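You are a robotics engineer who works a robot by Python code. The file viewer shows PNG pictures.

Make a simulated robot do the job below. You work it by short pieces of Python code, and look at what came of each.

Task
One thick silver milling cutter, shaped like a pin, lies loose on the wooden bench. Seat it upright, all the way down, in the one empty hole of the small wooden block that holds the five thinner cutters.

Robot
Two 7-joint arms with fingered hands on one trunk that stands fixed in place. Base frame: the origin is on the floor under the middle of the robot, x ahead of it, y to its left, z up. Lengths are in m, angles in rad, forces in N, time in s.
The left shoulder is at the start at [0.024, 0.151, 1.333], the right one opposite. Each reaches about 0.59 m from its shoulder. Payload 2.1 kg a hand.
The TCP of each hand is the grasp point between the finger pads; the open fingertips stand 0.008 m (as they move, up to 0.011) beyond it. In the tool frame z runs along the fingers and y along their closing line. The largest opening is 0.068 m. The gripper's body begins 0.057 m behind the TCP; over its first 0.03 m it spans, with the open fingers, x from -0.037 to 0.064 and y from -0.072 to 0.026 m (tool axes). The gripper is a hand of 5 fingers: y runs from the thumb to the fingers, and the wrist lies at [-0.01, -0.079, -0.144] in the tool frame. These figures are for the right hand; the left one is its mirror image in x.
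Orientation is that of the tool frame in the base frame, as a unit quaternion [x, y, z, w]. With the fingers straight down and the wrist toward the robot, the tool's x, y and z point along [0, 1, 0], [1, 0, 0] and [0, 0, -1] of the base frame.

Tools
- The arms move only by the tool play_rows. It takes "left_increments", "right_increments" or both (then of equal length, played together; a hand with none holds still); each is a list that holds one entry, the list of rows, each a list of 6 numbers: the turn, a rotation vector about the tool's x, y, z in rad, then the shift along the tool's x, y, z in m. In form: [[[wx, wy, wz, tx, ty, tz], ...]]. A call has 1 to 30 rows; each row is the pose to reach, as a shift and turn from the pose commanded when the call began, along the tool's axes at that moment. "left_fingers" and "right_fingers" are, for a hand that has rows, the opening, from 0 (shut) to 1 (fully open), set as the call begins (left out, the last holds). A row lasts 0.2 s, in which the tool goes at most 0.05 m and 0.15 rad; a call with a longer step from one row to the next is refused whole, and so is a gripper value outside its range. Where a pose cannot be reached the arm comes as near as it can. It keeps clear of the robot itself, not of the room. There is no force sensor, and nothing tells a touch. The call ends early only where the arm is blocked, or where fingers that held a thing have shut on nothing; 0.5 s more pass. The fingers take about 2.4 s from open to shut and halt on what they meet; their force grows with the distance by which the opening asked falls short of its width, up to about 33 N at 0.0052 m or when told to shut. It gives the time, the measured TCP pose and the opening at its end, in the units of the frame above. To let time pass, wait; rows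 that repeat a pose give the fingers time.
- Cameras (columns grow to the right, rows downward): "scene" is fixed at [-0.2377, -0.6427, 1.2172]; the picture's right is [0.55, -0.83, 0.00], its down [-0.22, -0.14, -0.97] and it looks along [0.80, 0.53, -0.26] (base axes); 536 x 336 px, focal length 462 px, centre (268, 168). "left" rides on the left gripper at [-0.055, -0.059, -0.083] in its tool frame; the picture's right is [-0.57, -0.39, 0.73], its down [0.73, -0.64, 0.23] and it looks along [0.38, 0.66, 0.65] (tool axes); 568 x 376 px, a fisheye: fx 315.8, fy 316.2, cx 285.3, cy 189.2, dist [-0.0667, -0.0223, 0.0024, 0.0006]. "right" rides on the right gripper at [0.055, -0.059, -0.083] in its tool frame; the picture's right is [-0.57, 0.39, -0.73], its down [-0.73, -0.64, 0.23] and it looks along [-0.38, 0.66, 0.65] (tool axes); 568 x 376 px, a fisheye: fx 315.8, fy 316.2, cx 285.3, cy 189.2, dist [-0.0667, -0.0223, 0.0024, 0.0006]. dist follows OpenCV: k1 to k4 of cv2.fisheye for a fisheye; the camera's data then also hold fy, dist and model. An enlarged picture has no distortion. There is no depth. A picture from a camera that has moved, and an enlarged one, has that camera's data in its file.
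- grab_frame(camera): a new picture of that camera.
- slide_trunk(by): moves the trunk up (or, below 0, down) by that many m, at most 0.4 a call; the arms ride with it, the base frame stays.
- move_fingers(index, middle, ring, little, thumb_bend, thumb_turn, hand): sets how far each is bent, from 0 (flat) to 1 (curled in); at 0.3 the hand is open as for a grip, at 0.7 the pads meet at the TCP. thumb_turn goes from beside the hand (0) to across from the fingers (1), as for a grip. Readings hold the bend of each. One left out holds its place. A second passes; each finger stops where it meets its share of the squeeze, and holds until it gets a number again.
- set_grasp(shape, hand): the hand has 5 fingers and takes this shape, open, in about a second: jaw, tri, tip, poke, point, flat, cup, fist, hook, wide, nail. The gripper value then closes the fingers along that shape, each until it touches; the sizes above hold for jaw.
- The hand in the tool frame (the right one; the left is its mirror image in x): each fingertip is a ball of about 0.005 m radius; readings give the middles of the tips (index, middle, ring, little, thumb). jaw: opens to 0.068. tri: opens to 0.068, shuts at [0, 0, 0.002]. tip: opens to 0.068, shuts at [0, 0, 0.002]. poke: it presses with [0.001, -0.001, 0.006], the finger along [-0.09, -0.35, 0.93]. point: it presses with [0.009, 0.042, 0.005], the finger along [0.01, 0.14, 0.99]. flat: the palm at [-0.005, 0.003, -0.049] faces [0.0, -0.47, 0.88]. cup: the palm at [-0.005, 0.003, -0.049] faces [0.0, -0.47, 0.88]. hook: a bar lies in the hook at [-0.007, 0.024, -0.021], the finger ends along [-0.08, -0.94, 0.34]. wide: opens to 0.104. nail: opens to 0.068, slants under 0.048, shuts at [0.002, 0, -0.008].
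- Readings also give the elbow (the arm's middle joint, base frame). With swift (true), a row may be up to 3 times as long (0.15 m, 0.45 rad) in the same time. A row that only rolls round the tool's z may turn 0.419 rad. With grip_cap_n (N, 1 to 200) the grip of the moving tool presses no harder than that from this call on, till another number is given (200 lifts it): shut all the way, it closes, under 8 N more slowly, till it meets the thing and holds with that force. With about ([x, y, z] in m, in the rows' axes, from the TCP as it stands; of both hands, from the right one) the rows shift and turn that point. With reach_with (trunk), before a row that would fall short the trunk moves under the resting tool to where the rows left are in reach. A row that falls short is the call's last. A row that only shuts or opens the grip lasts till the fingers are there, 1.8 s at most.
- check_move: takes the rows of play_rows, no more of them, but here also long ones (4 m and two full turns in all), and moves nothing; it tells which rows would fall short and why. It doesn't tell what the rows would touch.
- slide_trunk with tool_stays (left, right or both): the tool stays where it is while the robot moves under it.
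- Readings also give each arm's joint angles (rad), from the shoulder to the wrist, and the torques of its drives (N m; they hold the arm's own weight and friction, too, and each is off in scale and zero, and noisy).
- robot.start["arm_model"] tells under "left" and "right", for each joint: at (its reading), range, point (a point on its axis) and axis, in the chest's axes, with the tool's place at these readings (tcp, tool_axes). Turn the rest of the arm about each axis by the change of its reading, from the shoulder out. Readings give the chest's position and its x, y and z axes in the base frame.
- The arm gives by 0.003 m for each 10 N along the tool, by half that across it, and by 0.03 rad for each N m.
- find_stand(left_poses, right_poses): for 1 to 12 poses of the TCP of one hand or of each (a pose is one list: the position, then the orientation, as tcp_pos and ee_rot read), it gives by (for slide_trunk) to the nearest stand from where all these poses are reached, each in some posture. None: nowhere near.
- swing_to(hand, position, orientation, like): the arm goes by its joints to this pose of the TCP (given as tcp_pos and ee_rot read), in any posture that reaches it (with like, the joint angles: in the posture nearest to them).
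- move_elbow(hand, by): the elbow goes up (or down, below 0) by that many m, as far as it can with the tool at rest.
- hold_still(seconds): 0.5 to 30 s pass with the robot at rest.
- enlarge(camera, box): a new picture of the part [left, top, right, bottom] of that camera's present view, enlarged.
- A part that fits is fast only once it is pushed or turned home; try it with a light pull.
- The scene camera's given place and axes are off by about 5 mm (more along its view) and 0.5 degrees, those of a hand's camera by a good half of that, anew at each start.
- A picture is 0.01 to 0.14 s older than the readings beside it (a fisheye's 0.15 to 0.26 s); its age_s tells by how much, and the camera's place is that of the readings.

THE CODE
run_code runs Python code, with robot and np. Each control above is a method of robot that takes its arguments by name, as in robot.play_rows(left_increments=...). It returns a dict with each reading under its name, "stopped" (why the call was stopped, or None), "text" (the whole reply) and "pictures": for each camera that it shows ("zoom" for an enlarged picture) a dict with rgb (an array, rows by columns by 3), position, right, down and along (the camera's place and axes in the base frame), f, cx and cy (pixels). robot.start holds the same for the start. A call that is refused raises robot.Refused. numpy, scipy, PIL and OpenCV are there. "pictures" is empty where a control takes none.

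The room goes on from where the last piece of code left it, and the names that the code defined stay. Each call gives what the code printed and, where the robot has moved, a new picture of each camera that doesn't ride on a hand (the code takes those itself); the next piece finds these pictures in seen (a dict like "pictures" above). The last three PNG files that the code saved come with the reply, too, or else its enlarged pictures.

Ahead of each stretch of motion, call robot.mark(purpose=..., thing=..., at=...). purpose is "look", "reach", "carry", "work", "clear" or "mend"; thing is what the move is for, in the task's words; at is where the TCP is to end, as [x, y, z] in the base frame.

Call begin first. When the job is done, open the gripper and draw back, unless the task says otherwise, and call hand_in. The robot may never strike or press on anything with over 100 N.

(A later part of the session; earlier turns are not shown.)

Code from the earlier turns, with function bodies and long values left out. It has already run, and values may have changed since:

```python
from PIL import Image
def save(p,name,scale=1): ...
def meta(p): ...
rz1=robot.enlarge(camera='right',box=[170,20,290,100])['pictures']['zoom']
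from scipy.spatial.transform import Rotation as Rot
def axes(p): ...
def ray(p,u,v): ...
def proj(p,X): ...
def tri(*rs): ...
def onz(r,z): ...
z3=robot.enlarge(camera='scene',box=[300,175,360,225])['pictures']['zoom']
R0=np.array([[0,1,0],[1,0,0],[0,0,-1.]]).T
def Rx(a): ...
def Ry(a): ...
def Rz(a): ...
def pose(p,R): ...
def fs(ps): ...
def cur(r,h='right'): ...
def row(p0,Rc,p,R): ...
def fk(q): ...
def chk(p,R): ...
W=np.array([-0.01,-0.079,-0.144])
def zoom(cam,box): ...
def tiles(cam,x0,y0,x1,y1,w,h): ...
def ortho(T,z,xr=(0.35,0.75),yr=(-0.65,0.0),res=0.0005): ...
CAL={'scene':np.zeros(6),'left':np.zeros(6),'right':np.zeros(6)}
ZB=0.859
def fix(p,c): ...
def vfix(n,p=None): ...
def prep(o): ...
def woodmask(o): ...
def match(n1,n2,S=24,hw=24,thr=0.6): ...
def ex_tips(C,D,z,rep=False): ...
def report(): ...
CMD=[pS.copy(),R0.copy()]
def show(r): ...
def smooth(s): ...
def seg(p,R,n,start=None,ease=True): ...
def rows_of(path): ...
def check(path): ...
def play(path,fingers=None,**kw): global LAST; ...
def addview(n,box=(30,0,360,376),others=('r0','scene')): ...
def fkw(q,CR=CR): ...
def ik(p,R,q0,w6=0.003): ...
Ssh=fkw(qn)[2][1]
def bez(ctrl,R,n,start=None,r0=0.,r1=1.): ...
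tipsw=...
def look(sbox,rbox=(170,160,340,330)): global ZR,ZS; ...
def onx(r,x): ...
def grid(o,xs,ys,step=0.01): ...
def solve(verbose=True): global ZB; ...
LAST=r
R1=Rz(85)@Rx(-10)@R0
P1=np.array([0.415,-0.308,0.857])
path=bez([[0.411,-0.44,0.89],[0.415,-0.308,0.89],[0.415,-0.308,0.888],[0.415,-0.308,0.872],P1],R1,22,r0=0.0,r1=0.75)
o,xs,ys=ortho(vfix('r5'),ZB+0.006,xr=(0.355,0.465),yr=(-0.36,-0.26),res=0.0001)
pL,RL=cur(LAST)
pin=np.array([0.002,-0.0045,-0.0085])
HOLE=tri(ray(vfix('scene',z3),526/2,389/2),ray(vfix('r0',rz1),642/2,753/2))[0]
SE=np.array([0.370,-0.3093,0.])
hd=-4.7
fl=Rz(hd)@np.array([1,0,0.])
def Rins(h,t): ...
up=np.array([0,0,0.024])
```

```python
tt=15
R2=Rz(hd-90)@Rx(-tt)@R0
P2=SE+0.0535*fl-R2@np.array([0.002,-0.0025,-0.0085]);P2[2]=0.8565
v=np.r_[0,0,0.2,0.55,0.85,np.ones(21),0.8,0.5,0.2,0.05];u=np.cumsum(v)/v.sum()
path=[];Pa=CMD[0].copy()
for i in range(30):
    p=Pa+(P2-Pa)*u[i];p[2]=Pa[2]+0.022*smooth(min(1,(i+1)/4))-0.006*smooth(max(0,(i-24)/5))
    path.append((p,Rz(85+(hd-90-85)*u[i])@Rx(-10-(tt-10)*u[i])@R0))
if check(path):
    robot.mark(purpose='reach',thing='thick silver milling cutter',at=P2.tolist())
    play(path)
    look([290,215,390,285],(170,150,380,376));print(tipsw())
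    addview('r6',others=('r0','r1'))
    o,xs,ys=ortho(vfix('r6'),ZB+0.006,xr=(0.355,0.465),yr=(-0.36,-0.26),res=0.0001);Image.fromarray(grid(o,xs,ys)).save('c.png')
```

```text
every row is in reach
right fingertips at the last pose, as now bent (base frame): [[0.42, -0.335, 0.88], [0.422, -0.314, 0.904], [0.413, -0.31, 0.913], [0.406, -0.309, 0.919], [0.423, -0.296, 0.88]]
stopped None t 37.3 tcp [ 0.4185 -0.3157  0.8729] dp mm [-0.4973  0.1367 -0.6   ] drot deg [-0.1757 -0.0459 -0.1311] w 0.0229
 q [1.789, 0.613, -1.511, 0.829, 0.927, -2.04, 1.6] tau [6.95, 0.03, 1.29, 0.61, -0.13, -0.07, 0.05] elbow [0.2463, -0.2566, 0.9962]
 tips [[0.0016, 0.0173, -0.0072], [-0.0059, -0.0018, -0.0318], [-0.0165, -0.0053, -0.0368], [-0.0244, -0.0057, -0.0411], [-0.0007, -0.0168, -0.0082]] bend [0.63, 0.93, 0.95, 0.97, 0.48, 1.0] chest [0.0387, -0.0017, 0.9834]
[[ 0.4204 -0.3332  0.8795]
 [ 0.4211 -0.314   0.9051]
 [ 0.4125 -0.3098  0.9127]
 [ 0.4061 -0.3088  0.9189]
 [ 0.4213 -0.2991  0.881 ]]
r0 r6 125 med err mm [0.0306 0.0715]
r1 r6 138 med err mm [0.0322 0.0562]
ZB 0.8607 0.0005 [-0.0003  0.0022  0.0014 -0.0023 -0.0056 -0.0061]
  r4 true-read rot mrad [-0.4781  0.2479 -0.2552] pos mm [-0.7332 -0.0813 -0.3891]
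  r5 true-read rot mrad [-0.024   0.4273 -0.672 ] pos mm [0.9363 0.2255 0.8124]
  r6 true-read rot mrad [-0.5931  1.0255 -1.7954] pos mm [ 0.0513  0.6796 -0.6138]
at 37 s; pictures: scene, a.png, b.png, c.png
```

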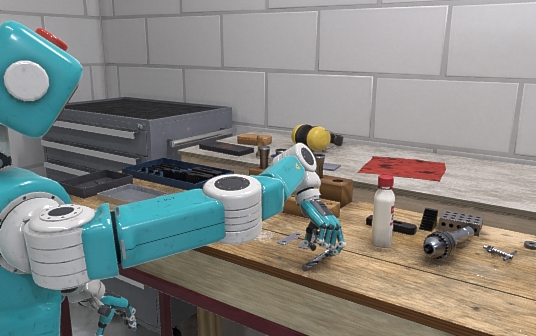

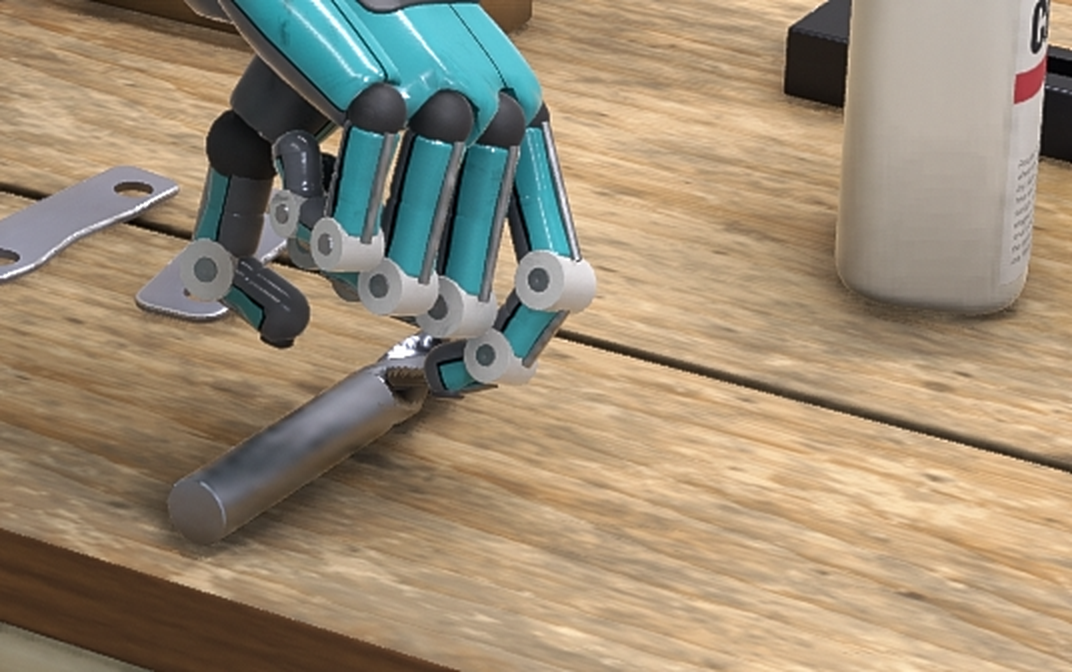

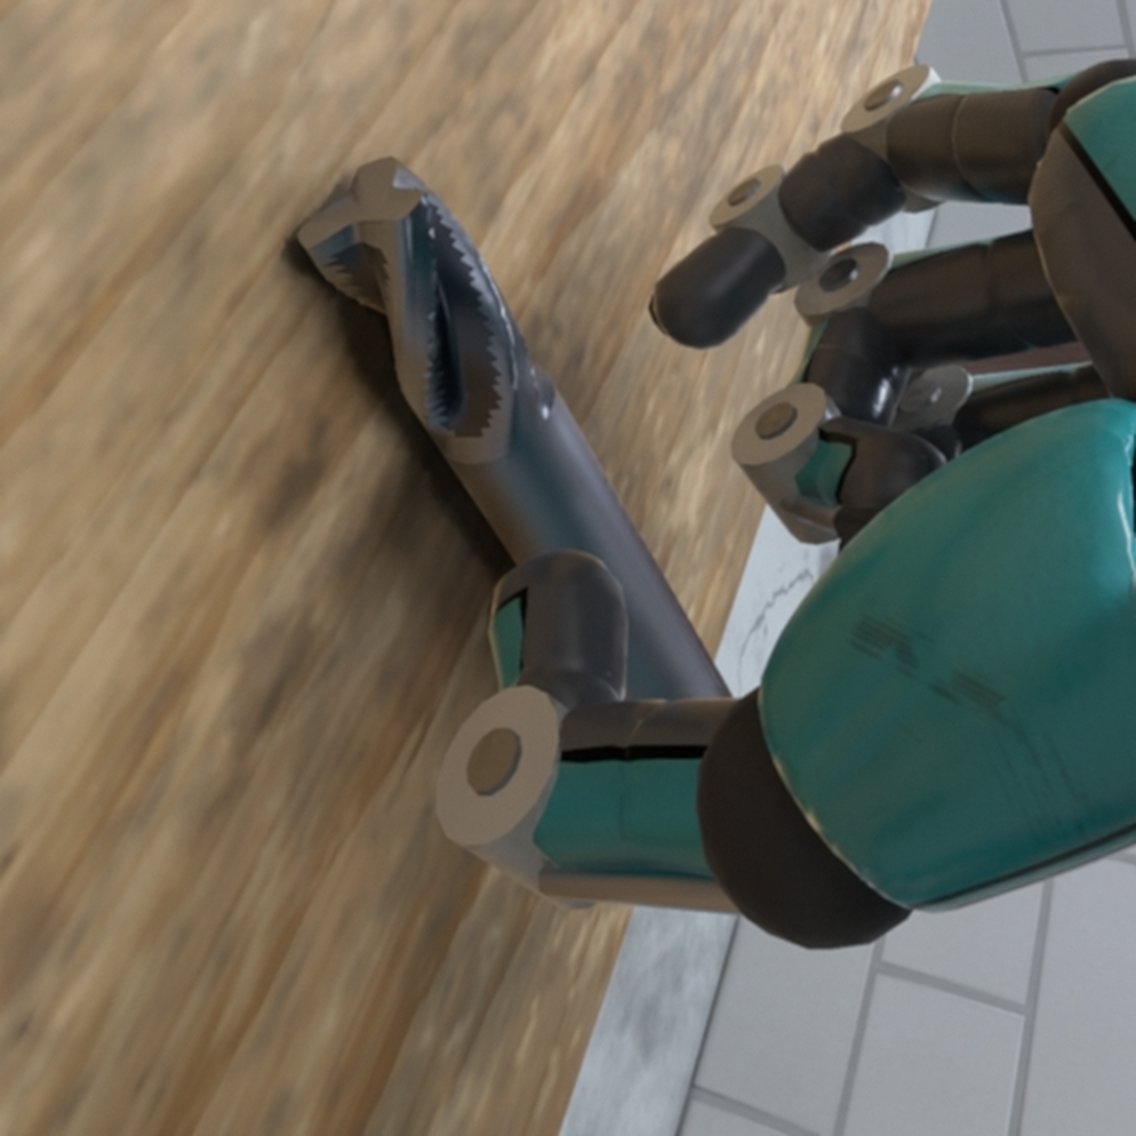

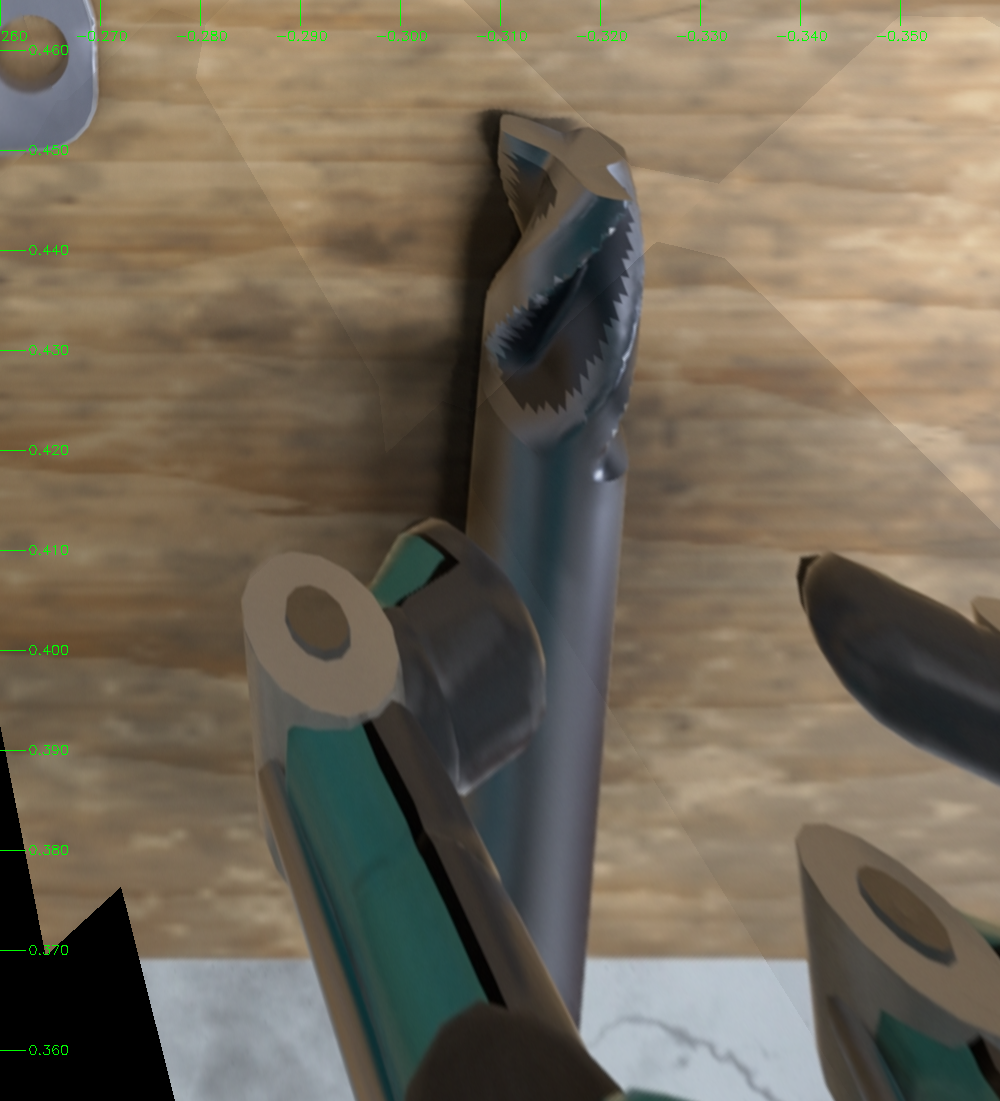

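```python
P2=np.array([0.4182,-0.3163,0.8563])
robot.mark(purpose='reach',thing='thick silver milling cutter',at=P2.tolist())
play(seg(P2,R2,4))
look([290,215,390,285],(170,150,380,376));print(tipsw())
```

```text
stopped None t 38.3 tcp [ 0.4177 -0.3172  0.8583] dp mm [-0.5 -0.9  2. ] drot deg [-0.1953 -0.1588 -0.2452] w 0.0238
 q [1.745, 0.627, -1.504, 0.848, 0.925, -2.014, 1.63] tau [3.5, -0.1, 1.23, 0.26, 0.37, 0.13, 0.02] elbow [0.2497, -0.2585, 0.9857]
 tips [[0.002, 0.0174, -0.0081], [-0.0059, -0.0018, -0.0318], [-0.0165, -0.0053, -0.0368], [-0.0244, -0.0057, -0.0411], [-0.0007, -0.0168, -0.0082]] bend [0.64, 0.93, 0.95, 0.97, 0.48, 1.0] chest [0.0374, -0.001, 0.9848]
[[ 0.4202 -0.3349  0.8657]
 [ 0.4203 -0.3155  0.8905]
 [ 0.4117 -0.3112  0.8981]
 [ 0.4052 -0.3102  0.9043]
 [ 0.4206 -0.3006  0.8664]]
at 38 s; pictures: scene, a.png, b.png
```

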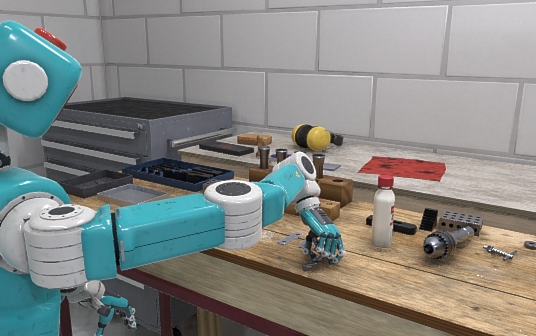

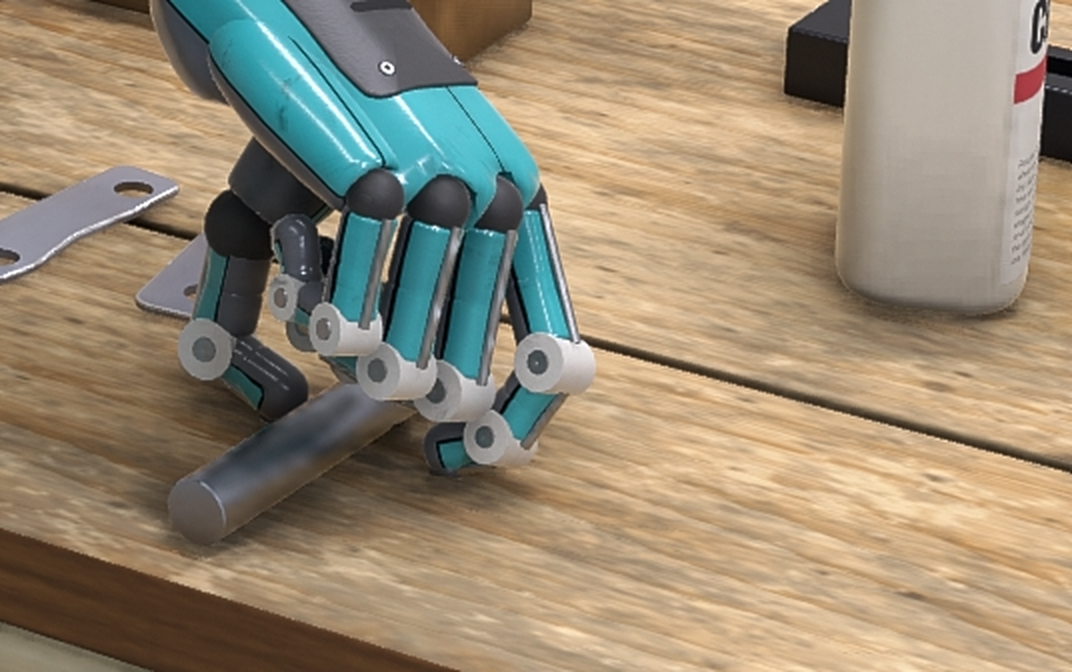

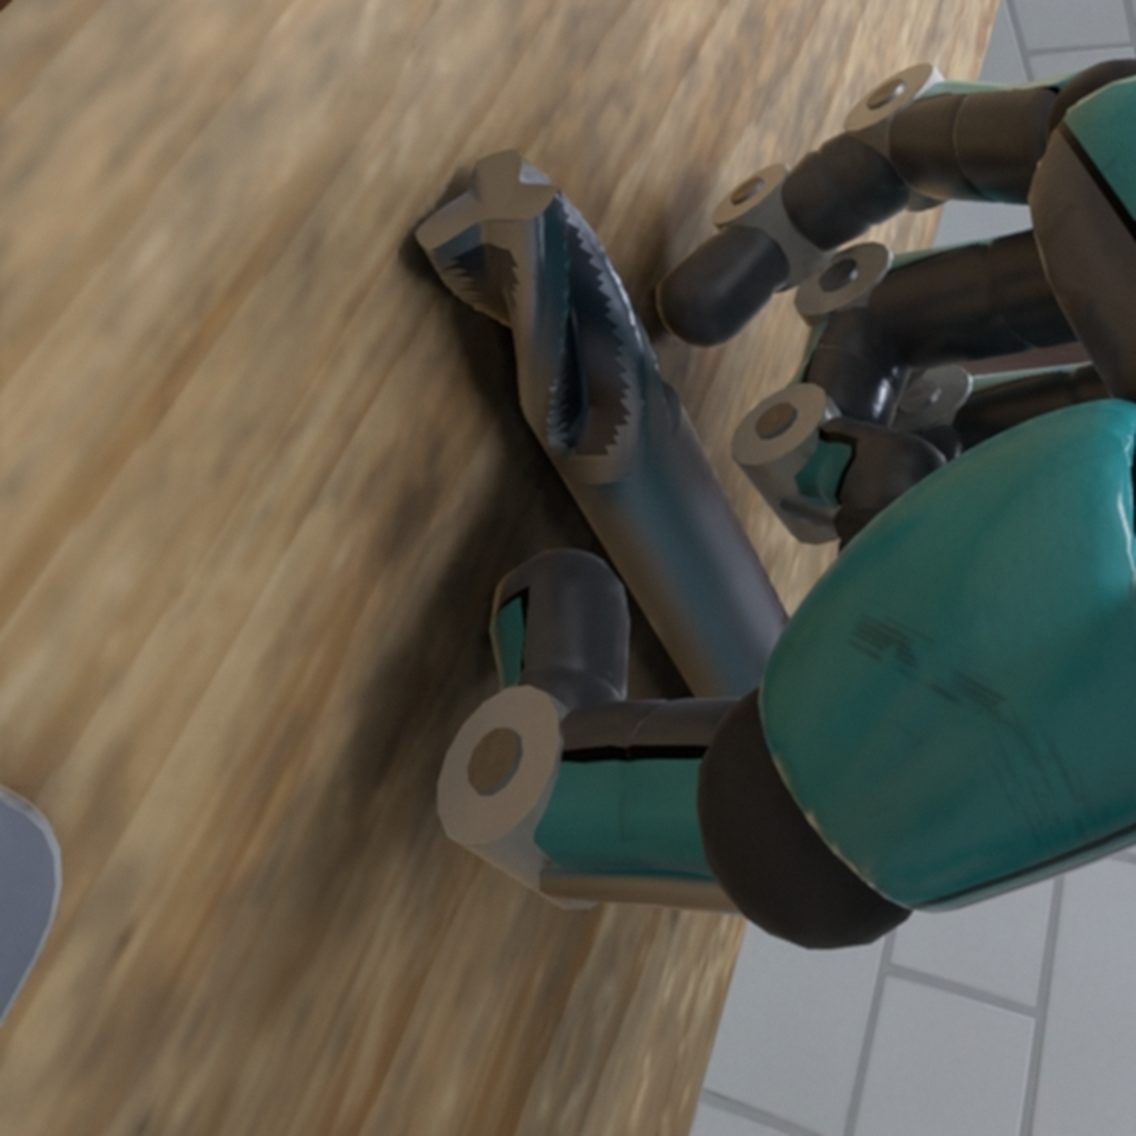

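```python
play([(CMD[0]+[0,0,-0.0006],CMD[1])],fingers=0,grip_cap_n=5)
print(tipsw());GR3=LAST
ZR0=fix(zoom('right',(170,150,380,376)),CAL['right']);save(ZR0,'c.png',2)
robot.mark(purpose='carry',thing='thick silver milling cutter',at=[0.618,-0.233,0.921])
play(seg(CMD[0]+[0,0,0.012],R2,3))
look([290,215,390,285],(170,150,380,376));print(tipsw())
```

```text
stopped None t 40.1 tcp [ 0.416  -0.3169  0.8576] dp mm [-2.2 -0.6  1.9] drot deg [-0.0669 -0.1641 -0.1467] w 0.0133
 q [1.742, 0.627, -1.503, 0.848, 0.925, -2.012, 1.63] tau [4.94, 0.01, 1.2, 0.29, 0.16, 0.11, -0.02] elbow [0.2476, -0.2559, 0.9852]
 tips [[0.003, 0.0086, -0.0089], [-0.0053, -0.0024, -0.0341], [-0.0163, -0.0051, -0.0396], [-0.0237, -0.0051, -0.0441], [0.0005, -0.0096, -0.0091]] bend [0.74, 0.96, 0.98, 1.0, 0.5, 1.0] chest [0.0374, -0.001, 0.9847]
[[ 0.4204 -0.3259  0.8654]
 [ 0.4198 -0.3148  0.8919]
 [ 0.4108 -0.3113  0.9   ]
 [ 0.4049 -0.3108  0.9063]
 [ 0.4196 -0.3076  0.8663]]
stopped None t 41.2 tcp [ 0.4173 -0.3167  0.8674] dp mm [-0.9 -0.4 -0.3] drot deg [-0.0427  0.0623 -0.0319] w 0.0099
 q [1.768, 0.628, -1.497, 0.857, 0.922, -2.04, 1.618] tau [7.09, -0.62, 1.44, 0.34, -0.29, -0.02, -0.02] elbow [0.2442, -0.2578, 0.9934]
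 tips [[0.0021, 0.0082, -0.0079], [-0.0049, -0.0025, -0.0359], [-0.0158, -0.0046, -0.0406], [-0.024, -0.0042, -0.0455], [0.0005, -0.0096, -0.0091]] bend [0.73, 0.98, 1.0, 1.0, 0.5, 1.0] chest [0.0387, -0.0014, 0.9837]
[[ 0.4207 -0.3252  0.8745]
 [ 0.4221 -0.3146  0.9033]
 [ 0.413  -0.3117  0.9107]
 [ 0.4063 -0.3115  0.9176]
 [ 0.4209 -0.3074  0.876 ]]
at 41 s; pictures: scene, c.png, a.png, b.png
```

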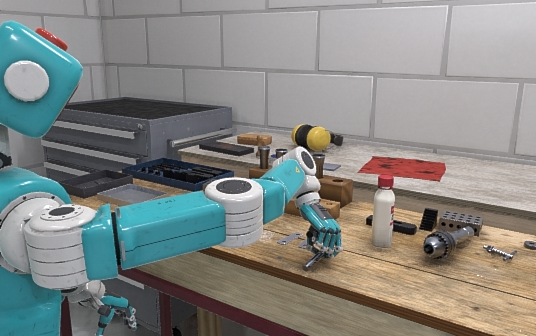

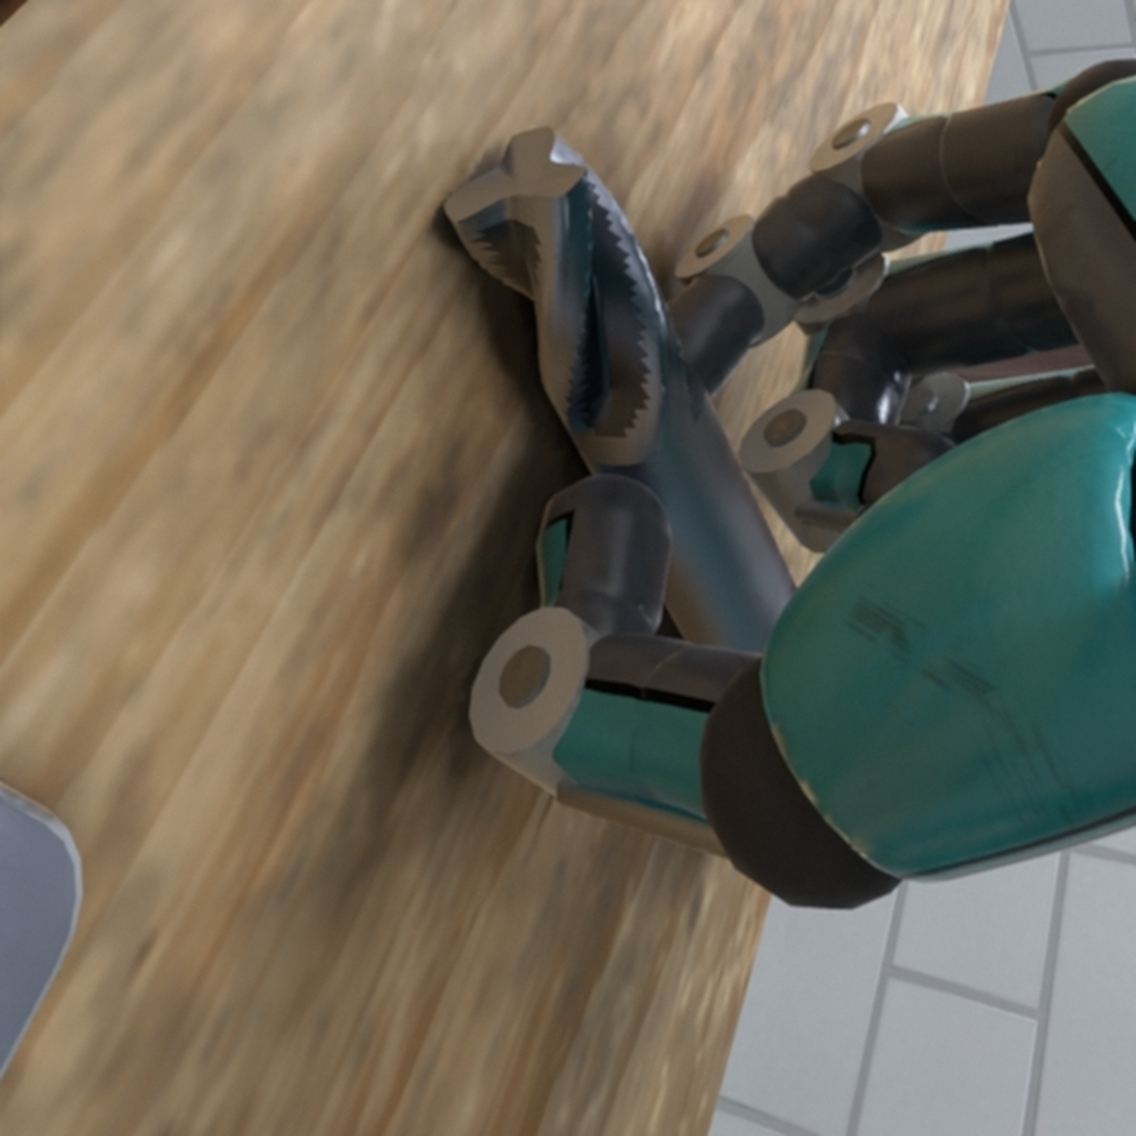

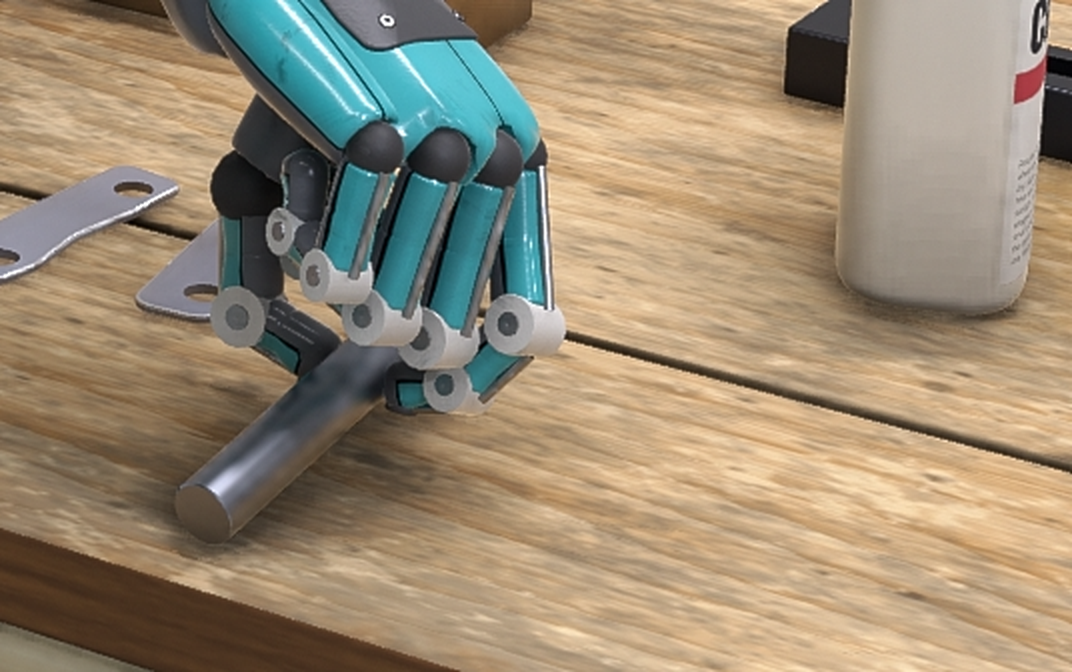

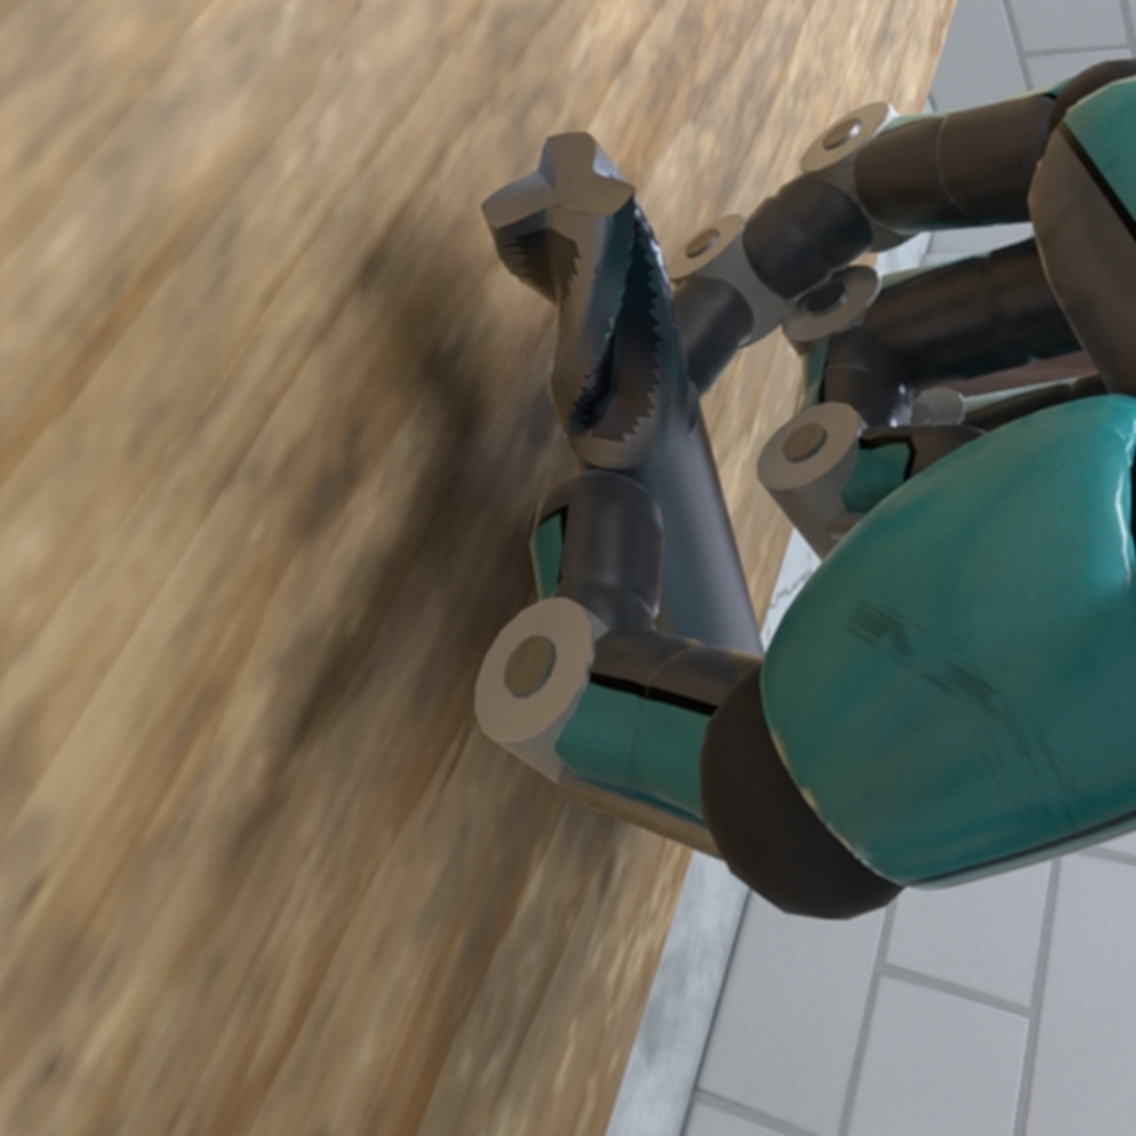

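```python
pin=np.array([0.0013,-0.0007,-0.0095]);LS=0.051
def Rpitch(h,phi): return Rz(h)@Ry(-phi)@Rz(-90)@Rx(-15)@R0
assert np.allclose(Rpitch(hd,0),R2)
pc0=CMD[0]+CMD[1]@pin;print(pc0)
from scipy.interpolate import PchipInterpolator
hz=lambda th: ZB+0.0012+LS*np.sin(np.radians(th))+0.006*np.cos(np.radians(th))
keys=np.array([
 [0, *pc0, hd,0],
 [2, 0.4220,-0.3160,hz(15),hd,7],
 [6, 0.4235,-0.3160,hz(34),hd,33],
 [9, 0.4255,-0.3160,hz(50),hd+0.5,52],
 [12,0.4300,-0.3150,hz(66),-1,69],
 [15,0.4520,-0.3060,0.931,9,82],
 [18,0.5000,-0.2850,0.953,21,87],
 [21,0.5500,-0.2610,0.962,31,88],
 [24,0.5830,-0.2460,0.963,35.5,88],
 [26,0.5880,-0.2435,0.963,36,88]])
f=PchipInterpolator(keys[:,0],keys[:,1:]);path=[]
for i in range(1,27):
    k=f(i);R=Rpitch(k[3],k[4]);path.append((k[:3]-R@pin,R))
print(max(Rot.from_matrix(a[1].T@b[1]).magnitude() for a,b in zip(path[:-1],path[1:])))
if check(path):
    play(path)
    look([290,150,390,220],(150,150,380,376));print(tipsw())
    g=robot.grab_frame(camera='right')['pictures']['right'];save(g,'c.png',2)
```

```text
[ 0.422  -0.3159  0.8765]
0.12497893895757634
every row is in reach
right fingertips at the last pose, as now bent (base frame): [[0.594, -0.249, 0.963], [0.565, -0.258, 0.964], [0.557, -0.261, 0.955], [0.552, -0.265, 0.949], [0.582, -0.236, 0.962]]
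stopped None t 46.7 tcp [ 0.5943 -0.2385  0.9585] dp mm [-1.1538  0.4498 -0.4793] drot deg [ 0.2145  0.0048 -0.0375] w 0.0087
 q [1.752, 0.768, -1.564, 1.031, 0.733, -0.401, 2.262] tau [6.37, -0.4, 2.66, 0.15, -0.22, 0.24, 0.06] elbow [0.2258, -0.2824, 0.9855]
 tips [[0.0021, 0.0082, -0.0079], [-0.005, -0.0024, -0.0366], [-0.0166, -0.0037, -0.0421], [-0.024, -0.0042, -0.0455], [-0.0004, -0.0105, -0.0073]] bend [0.74, 0.99, 1.0, 1.0, 0.51, 1.0] chest [0.0387, -0.0015, 0.9839]
[[ 0.5935 -0.2492  0.9628]
 [ 0.5634 -0.258   0.9643]
 [ 0.5556 -0.262   0.9548]
 [ 0.5509 -0.2647  0.9488]
 [ 0.5824 -0.2342  0.9603]]
at 47 s; pictures: scene, a.png, b.png, c.png
```

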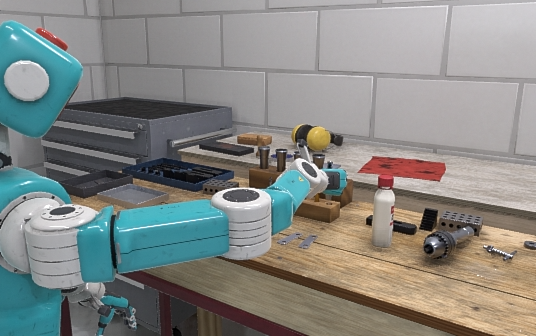

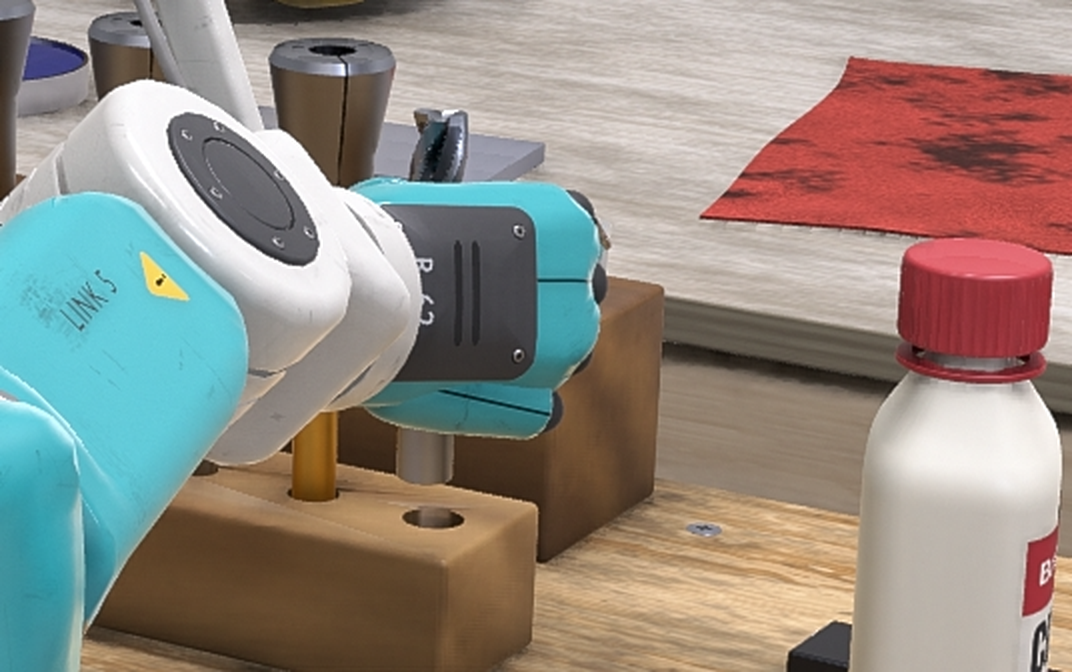

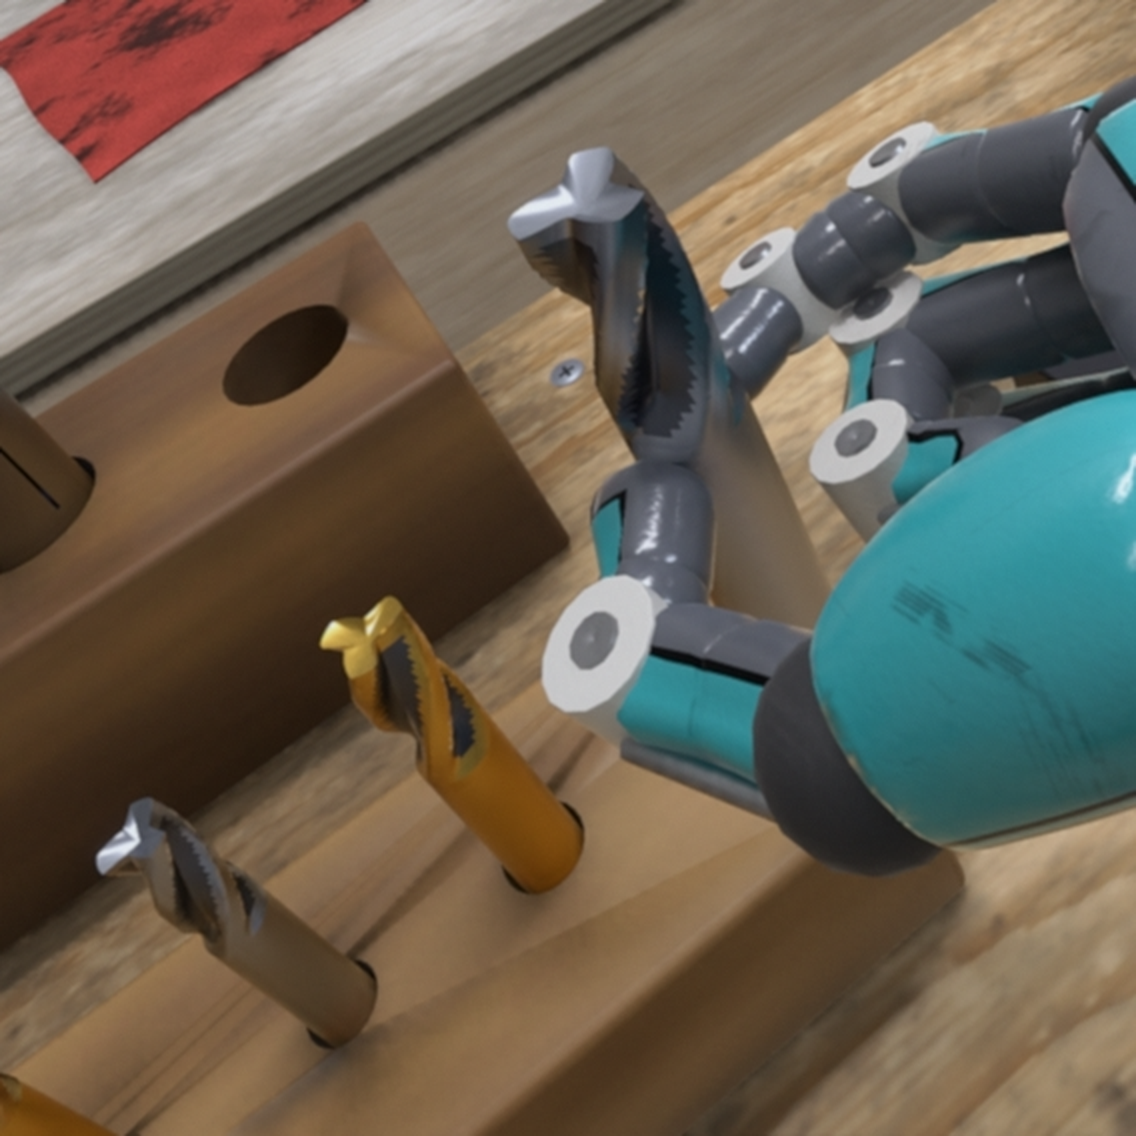

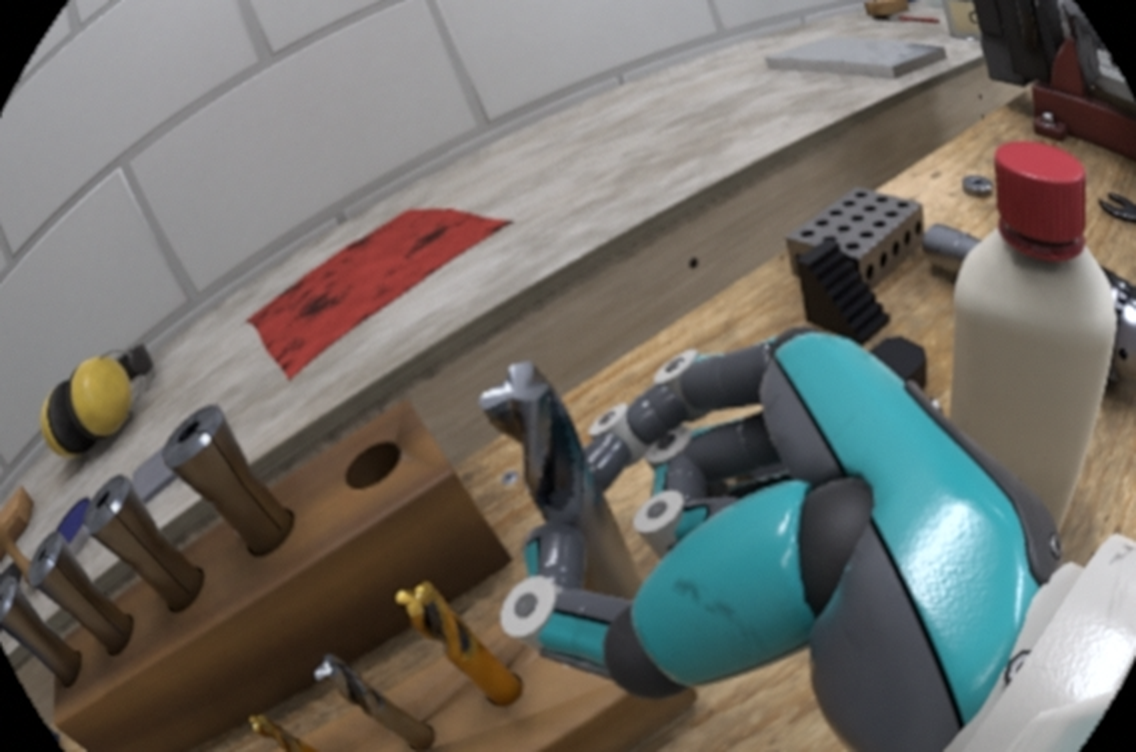

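```python
s7=zoom('scene',[300,158,360,212])
r7a=zoom('right',[228,172,328,312]);r7b=zoom('right',[150,280,290,376]);r7=zoom('right',(150,150,380,376))
save(s7,'a.png',3);save(r7a,'b.png',2);save(r7b,'c.png',2)
```

```text
at 47 s; pictures: a.png, b.png, c.png
```

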